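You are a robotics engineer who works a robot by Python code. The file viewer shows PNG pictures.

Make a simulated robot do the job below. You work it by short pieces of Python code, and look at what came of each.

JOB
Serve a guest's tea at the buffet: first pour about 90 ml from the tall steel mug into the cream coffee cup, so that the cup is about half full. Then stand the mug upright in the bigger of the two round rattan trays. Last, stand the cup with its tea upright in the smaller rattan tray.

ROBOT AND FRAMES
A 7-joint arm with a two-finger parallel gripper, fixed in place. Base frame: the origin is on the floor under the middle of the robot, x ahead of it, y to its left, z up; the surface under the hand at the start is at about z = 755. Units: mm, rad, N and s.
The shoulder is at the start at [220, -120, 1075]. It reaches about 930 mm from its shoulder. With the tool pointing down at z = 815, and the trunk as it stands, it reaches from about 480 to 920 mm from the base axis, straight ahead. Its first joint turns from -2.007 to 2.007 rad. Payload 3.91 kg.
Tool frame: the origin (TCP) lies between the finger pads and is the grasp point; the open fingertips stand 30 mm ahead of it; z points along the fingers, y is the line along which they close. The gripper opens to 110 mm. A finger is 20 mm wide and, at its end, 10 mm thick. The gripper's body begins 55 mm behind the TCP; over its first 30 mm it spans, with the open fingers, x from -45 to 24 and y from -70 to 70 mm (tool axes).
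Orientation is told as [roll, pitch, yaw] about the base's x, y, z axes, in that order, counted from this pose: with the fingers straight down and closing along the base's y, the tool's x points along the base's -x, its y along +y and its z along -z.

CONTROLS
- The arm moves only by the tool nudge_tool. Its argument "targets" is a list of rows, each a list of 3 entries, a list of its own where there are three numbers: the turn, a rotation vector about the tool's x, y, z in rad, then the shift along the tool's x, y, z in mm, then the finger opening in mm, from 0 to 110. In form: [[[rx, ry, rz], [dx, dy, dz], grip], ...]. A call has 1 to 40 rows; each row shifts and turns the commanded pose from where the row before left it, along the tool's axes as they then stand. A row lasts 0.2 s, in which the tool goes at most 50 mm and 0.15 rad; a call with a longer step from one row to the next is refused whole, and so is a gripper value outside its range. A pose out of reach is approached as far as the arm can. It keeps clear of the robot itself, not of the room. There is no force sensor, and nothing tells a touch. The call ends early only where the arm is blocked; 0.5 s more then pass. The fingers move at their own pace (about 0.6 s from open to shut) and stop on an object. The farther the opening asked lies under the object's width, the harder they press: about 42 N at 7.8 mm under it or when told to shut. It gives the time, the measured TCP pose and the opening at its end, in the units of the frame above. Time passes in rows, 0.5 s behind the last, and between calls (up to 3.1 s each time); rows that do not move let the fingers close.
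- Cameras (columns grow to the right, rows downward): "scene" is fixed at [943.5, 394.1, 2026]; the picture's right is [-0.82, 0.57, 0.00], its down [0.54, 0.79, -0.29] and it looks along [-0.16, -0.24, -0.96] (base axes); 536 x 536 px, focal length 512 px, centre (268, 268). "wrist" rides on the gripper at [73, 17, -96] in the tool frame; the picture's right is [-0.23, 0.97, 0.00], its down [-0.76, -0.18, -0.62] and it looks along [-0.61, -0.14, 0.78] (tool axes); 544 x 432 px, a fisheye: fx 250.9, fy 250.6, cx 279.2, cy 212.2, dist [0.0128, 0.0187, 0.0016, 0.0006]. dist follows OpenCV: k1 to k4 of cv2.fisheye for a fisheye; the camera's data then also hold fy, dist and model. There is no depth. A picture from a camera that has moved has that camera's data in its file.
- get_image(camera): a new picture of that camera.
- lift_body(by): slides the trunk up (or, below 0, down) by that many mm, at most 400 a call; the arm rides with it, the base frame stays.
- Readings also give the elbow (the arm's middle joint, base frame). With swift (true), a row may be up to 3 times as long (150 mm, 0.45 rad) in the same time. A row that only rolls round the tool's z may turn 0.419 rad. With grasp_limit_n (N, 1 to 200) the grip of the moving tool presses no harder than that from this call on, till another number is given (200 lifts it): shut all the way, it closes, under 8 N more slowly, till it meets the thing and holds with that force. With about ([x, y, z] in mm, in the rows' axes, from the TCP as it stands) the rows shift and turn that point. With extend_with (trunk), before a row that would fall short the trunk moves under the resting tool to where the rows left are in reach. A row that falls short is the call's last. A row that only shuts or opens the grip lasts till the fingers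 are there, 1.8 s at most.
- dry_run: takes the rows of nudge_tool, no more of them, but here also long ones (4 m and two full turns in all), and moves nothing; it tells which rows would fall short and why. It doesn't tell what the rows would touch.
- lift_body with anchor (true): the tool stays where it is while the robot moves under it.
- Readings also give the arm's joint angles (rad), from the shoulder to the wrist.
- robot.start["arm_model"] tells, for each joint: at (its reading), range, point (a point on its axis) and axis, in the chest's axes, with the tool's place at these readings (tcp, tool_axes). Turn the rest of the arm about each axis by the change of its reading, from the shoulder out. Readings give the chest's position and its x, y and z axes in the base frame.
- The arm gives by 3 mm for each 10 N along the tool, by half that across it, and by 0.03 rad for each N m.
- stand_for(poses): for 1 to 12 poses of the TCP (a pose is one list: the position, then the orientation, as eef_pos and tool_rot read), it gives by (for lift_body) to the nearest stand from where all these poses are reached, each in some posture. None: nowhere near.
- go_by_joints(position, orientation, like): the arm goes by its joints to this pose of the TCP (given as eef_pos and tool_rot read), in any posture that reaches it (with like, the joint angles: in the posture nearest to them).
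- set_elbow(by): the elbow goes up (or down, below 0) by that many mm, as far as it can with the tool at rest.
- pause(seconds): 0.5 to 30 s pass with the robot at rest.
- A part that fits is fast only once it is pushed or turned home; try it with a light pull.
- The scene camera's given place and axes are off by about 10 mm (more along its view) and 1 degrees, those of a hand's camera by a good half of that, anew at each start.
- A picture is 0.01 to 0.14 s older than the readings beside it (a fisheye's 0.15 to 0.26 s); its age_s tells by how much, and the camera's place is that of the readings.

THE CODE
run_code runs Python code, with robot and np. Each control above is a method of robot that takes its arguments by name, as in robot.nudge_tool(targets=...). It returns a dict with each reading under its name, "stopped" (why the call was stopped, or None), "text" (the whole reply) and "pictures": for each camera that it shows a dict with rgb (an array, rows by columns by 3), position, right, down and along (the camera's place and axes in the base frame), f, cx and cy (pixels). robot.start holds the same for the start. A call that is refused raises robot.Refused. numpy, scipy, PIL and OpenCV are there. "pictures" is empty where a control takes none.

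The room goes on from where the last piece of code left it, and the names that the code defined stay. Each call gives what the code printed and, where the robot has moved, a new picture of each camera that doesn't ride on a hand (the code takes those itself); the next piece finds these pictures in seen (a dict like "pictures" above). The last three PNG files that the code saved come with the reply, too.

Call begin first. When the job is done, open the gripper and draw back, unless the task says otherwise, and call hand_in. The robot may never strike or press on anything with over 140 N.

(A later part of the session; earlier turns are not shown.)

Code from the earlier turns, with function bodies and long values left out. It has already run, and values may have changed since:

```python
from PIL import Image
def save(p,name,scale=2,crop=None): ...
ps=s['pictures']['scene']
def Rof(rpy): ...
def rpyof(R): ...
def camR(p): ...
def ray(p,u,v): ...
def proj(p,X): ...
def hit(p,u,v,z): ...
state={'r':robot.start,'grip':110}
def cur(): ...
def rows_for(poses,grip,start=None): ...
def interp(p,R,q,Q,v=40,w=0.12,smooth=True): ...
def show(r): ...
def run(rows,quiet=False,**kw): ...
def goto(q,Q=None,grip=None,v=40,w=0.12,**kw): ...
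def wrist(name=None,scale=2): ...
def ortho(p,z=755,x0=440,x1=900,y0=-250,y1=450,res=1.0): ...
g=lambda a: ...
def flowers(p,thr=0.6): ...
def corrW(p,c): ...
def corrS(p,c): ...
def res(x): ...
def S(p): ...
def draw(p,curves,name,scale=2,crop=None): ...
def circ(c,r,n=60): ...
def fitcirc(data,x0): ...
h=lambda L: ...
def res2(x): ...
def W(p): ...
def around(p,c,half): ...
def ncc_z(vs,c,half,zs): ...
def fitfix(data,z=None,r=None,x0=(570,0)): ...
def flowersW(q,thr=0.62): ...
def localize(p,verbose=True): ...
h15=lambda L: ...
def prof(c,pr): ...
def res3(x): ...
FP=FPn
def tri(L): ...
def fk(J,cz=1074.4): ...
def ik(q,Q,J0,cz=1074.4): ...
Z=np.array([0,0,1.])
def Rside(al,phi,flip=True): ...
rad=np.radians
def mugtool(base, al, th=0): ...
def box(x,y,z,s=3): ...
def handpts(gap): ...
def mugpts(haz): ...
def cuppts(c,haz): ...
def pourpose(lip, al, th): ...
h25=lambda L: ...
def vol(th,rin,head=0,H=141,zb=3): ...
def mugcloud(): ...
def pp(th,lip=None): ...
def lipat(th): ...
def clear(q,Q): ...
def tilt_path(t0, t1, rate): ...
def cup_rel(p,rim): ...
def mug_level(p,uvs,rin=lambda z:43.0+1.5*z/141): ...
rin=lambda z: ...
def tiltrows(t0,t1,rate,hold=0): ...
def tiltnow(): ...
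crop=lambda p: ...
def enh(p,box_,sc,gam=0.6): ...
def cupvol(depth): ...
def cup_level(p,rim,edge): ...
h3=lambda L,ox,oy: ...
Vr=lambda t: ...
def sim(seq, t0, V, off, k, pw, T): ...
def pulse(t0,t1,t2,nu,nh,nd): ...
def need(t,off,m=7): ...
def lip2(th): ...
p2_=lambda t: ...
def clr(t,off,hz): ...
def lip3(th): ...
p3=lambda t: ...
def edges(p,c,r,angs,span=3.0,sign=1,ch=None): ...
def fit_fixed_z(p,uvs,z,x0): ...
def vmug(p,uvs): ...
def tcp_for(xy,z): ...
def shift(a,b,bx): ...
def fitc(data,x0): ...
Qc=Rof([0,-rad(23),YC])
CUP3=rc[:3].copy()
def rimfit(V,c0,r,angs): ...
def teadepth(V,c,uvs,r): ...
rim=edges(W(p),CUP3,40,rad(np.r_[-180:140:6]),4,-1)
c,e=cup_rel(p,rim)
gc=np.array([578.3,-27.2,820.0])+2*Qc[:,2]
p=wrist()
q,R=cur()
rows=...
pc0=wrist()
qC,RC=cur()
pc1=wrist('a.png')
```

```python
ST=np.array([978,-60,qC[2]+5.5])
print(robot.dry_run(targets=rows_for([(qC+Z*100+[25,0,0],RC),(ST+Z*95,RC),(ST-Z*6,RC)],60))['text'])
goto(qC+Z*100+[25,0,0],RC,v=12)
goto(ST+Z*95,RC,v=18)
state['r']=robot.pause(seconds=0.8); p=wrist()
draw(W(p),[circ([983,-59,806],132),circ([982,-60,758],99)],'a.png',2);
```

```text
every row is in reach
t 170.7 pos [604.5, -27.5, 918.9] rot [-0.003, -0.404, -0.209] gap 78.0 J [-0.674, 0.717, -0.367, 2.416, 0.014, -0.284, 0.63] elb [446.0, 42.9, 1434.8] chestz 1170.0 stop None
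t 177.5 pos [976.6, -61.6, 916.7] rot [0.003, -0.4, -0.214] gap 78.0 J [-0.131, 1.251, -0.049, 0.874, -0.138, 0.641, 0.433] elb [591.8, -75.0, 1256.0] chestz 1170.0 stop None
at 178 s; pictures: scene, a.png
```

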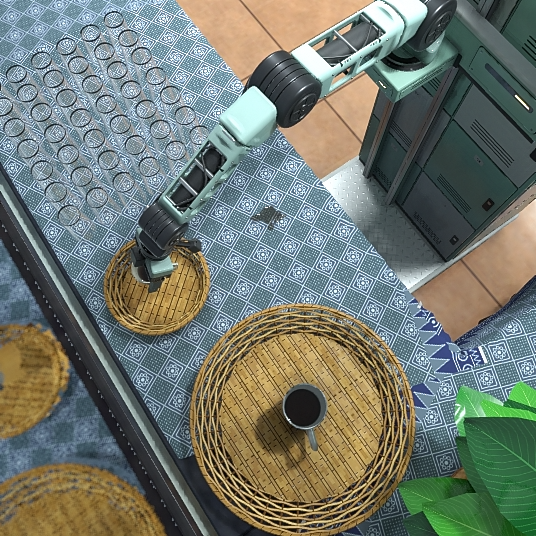

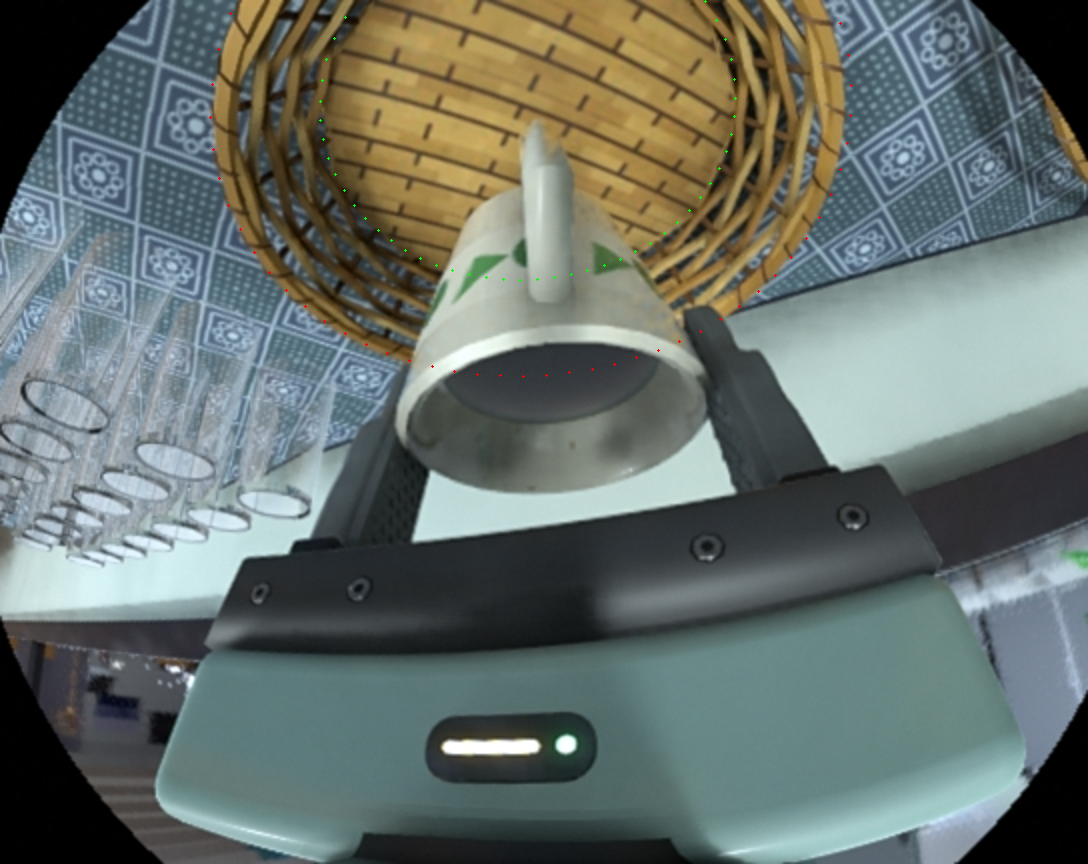

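```python
goto(ST+[2,0,9],RC,v=10)
q,R=cur(); z0=q[2]; dn=R.T@(-Z); imgs=[wrist()]
for k in range(1,7):
    run([[[0,0,0],[float(x) for x in dn*2],60],[[0,0,0],[0,0,0],60]],quiet=True); q,_=cur()
    imgs.append(wrist()); print(k,'cmd',round(z0-2*k,1),'meas',q,state['r']['tool_rot'],state['r']['finger_gap'],shift(imgs[-2],imgs[-1],(170,40,240,100)),shift(imgs[-2],imgs[-1],(235,120,320,175)))
save(imgs[-1],'a.png')
```

```text
t 181.3 pos [981.4, -60.4, 833.3] rot [-0.005, -0.397, -0.211] gap 78.0 J [-0.134, 1.45, -0.061, 0.705, -0.136, 0.618, 0.447] elb [601.3, -71.5, 1179.3] chestz 1170.6 stop None
1 cmd 831.3 meas [981.2 -59.8 830.2] [-0.009, -0.397, -0.213] 78.0 [0.64 1.87] [ 0.08 -0.02]
2 cmd 829.3 meas [980.1 -58.9 827.3] [-0.009, -0.397, -0.213] 78.0 [-1.56  2.12] [-0.   -0.01]
3 cmd 827.3 meas [978.7 -59.7 826.8] [-0.009, -0.395, -0.213] 78.0 [0.29 0.07] [ 0.02 -0.01]
4 cmd 825.3 meas [980.6 -59.5 824.9] [-0.004, -0.397, -0.211] 78.0 [-0.55  3.23] [0.04 0.06]
5 cmd 823.3 meas [980.5 -59.8 824.7] [-0.001, -0.399, -0.215] 78.0 [-0.14  0.04] [-0.03  0.01]
6 cmd 821.3 meas [980.8 -59.8 824.7] [-0.001, -0.399, -0.215] 78.0 [-0.11  0.03] [-0.02  0.04]
at 185 s; pictures: scene, a.png
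```

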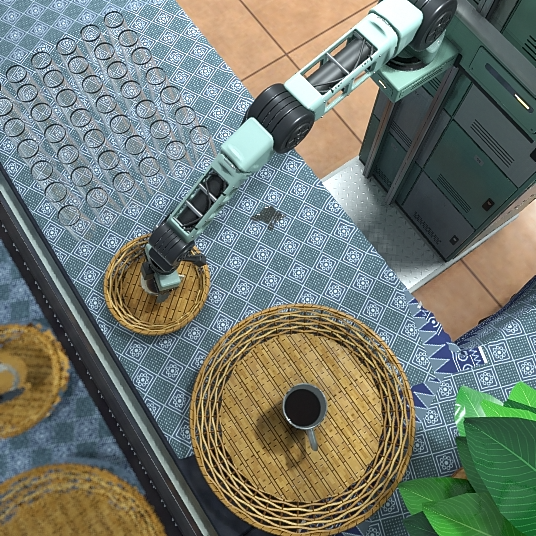

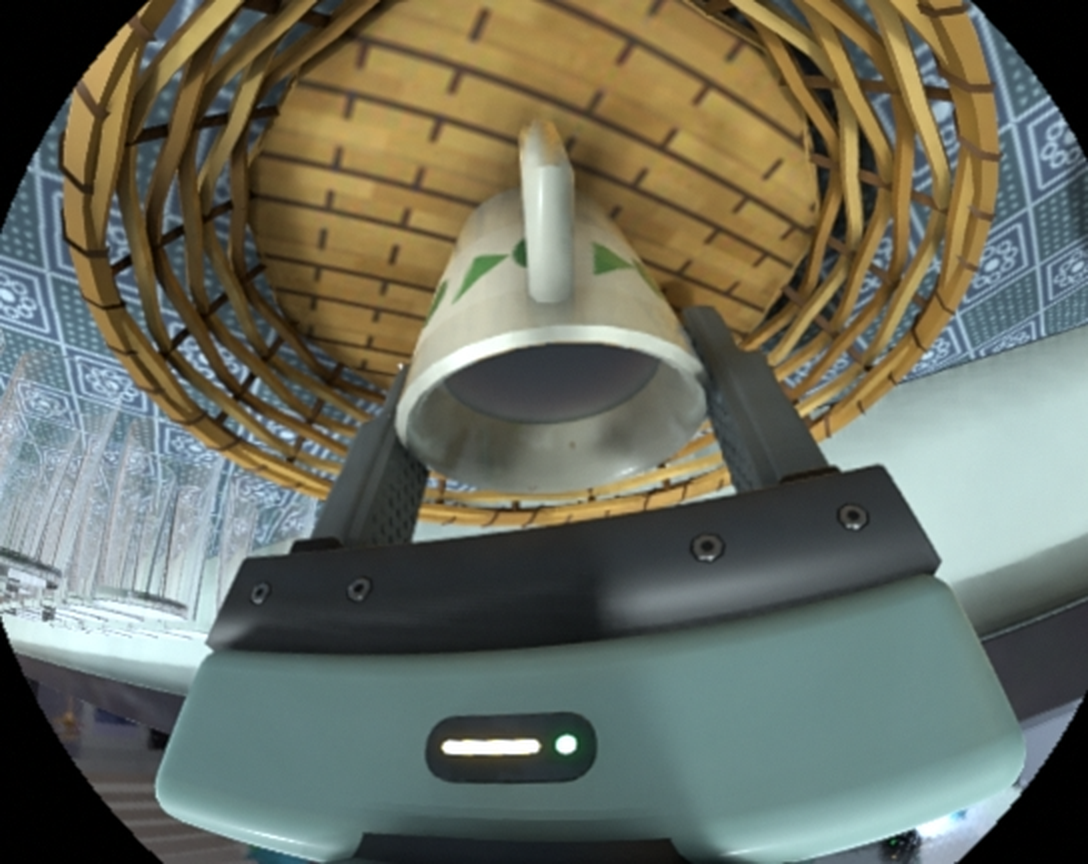

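```python
run([[[0,0,0],[float(x) for x in -dn*3],60],[[0,0,0],[0,0,0],60]]+[[[0,0,0],[0,0,0],gp] for gp in (70,75,79,83,88,95,103,110,110,110)]); state['grip']=110
state['r']=robot.pause(seconds=0.5); show(state['r'])
q,R=cur()
if state['r']['finger_gap']>105:
    goto(q-70*R[:,2],R,v=12)
    goto([880,-45,980],[0,-0.1,-0.1],v=25)
    state['r']=robot.pause(seconds=0.8); pz=wrist('a.png')
    goto([680,80,1080],[0,0,0],v=35)
    state['r']=robot.pause(seconds=1.0); wrist('b.png')
    sz=robot.get_image(camera='scene')['pictures']['scene']
    Image.fromarray(np.hstack([np.array(Image.fromarray(x['rgb']).resize((804,804),Image.LANCZOS)) for x in (ps,sz)])).save('c.png')
```

```text
t 187.3 pos [980.7, -61.3, 823.4] rot [-0.003, -0.391, -0.21] gap 110.1 J [-0.129, 1.475, -0.056, 0.675, -0.133, 0.625, 0.442] elb [599.9, -71.6, 1167.5] chestz 1169.6 stop None
t 187.8 pos [980.7, -61.3, 823.4] rot [-0.003, -0.391, -0.21] gap 110.1 J [-0.129, 1.475, -0.056, 0.675, -0.133, 0.625, 0.442] elb [599.5, -74.1, 1168.8] chestz 1169.6 stop None
t 190.1 pos [954.5, -54.9, 889.1] rot [-0.003, -0.391, -0.21] gap 110.1 J [-0.157, 1.234, -0.073, 1.011, -0.134, 0.534, 0.463] elb [590.2, -62.9, 1257.7] chestz 1169.6 stop None
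t 192.2 pos [880.7, -44.1, 978.9] rot [-0.001, -0.104, -0.111] gap 110.1 J [-0.094, 1.002, 0.056, 1.169, -0.096, 0.871, 0.29] elb [560.8, -85.5, 1342.6] chestz 1169.6 stop None
t 195.7 pos [677.8, 78.8, 1081.4] rot [-0.001, 0.0, 0.003] gap 110.1 J [-0.328, 0.513, 0.11, 1.789, -0.075, 0.841, 0.471] elb [426.7, -42.1, 1486.9] chestz 1169.7 stop None
at 197 s; pictures: scene, a.png, b.png, c.png
```

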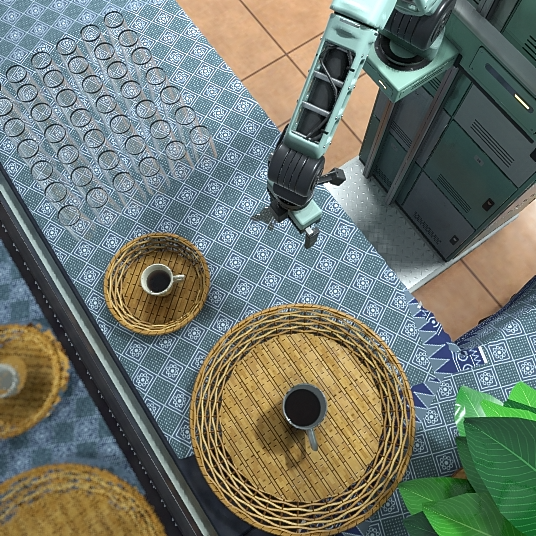

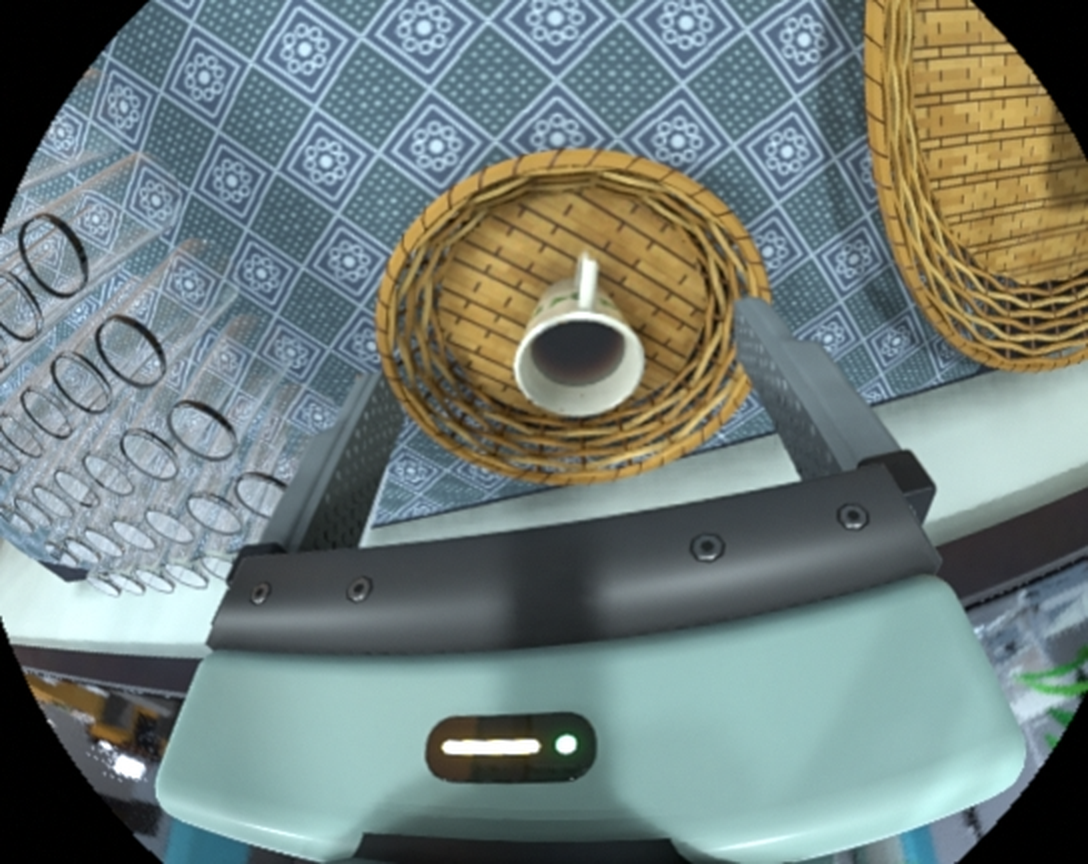

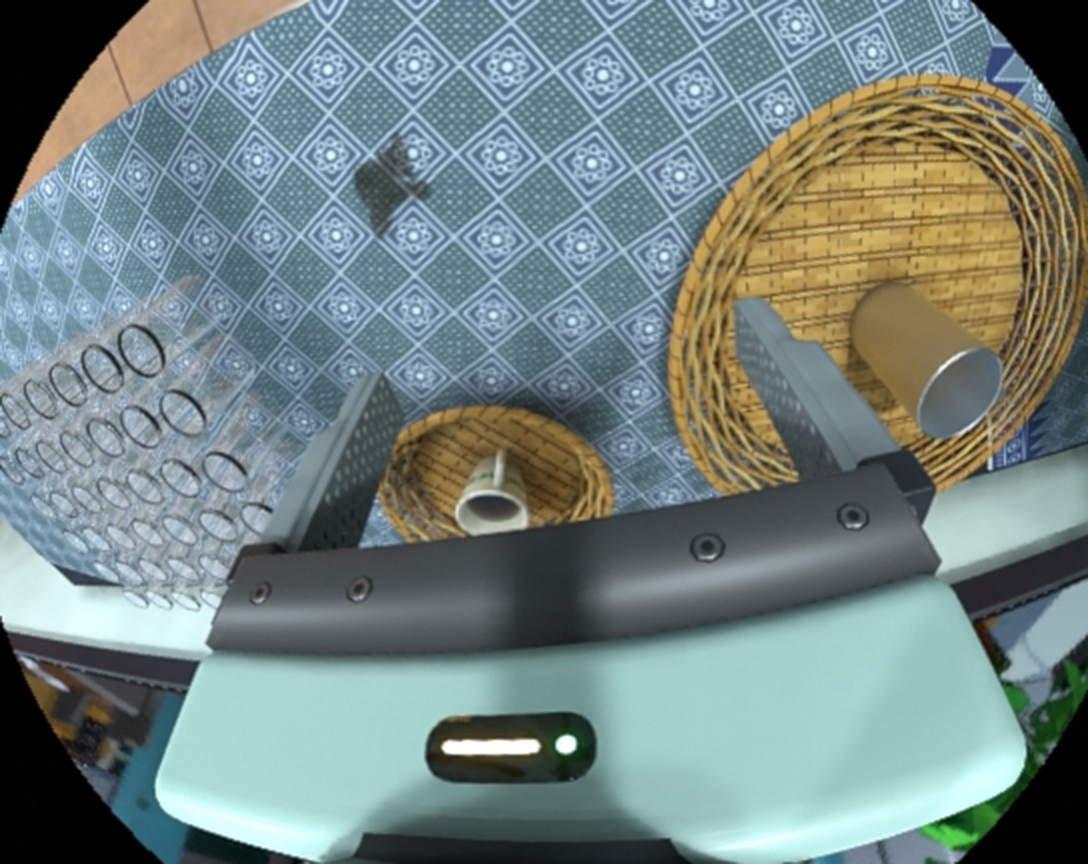

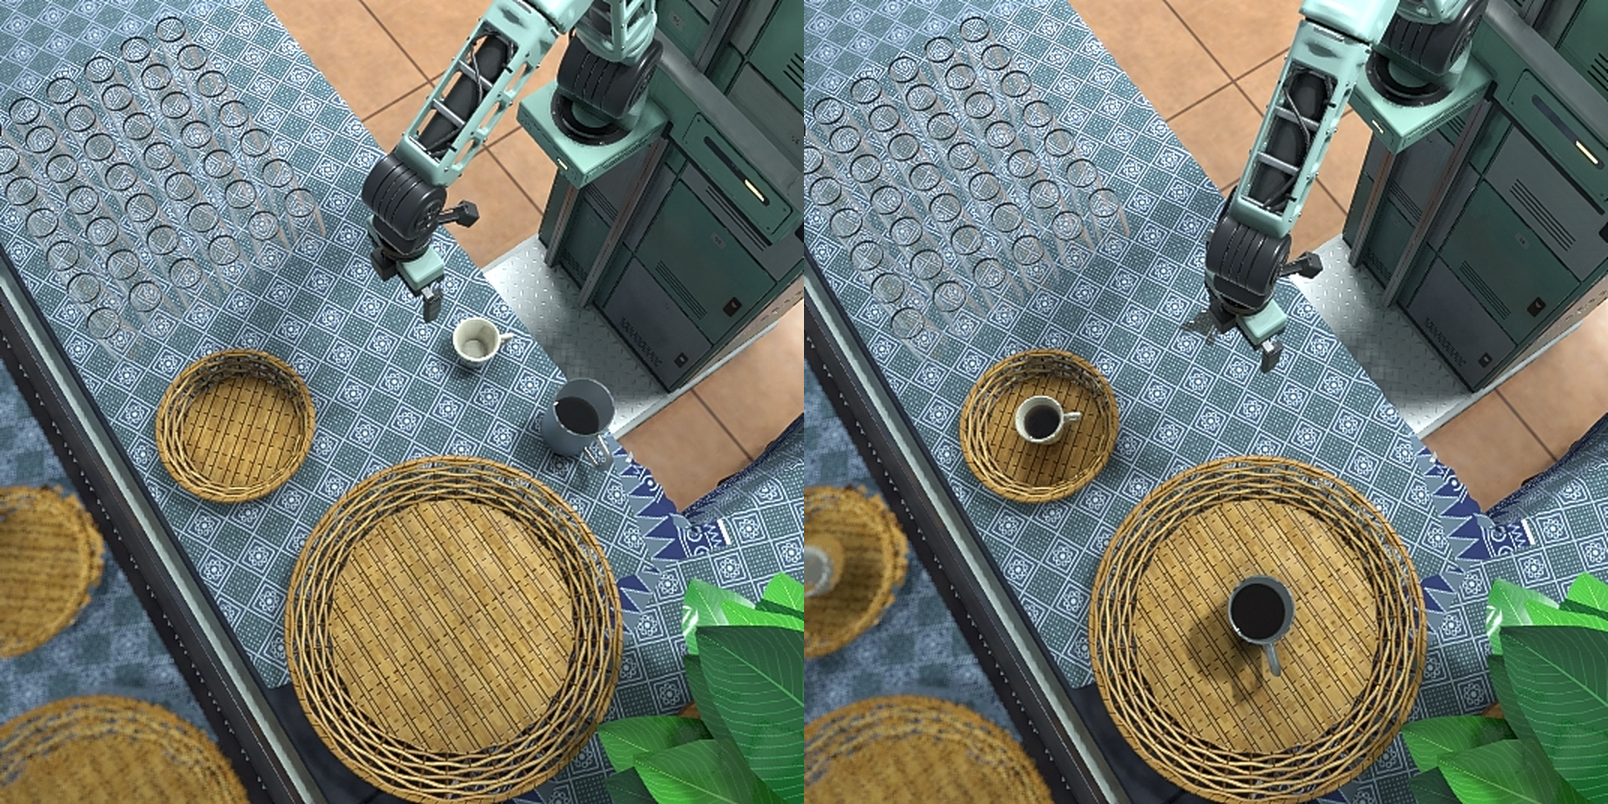

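Request:
hand_in()

```text
Handed in.
```

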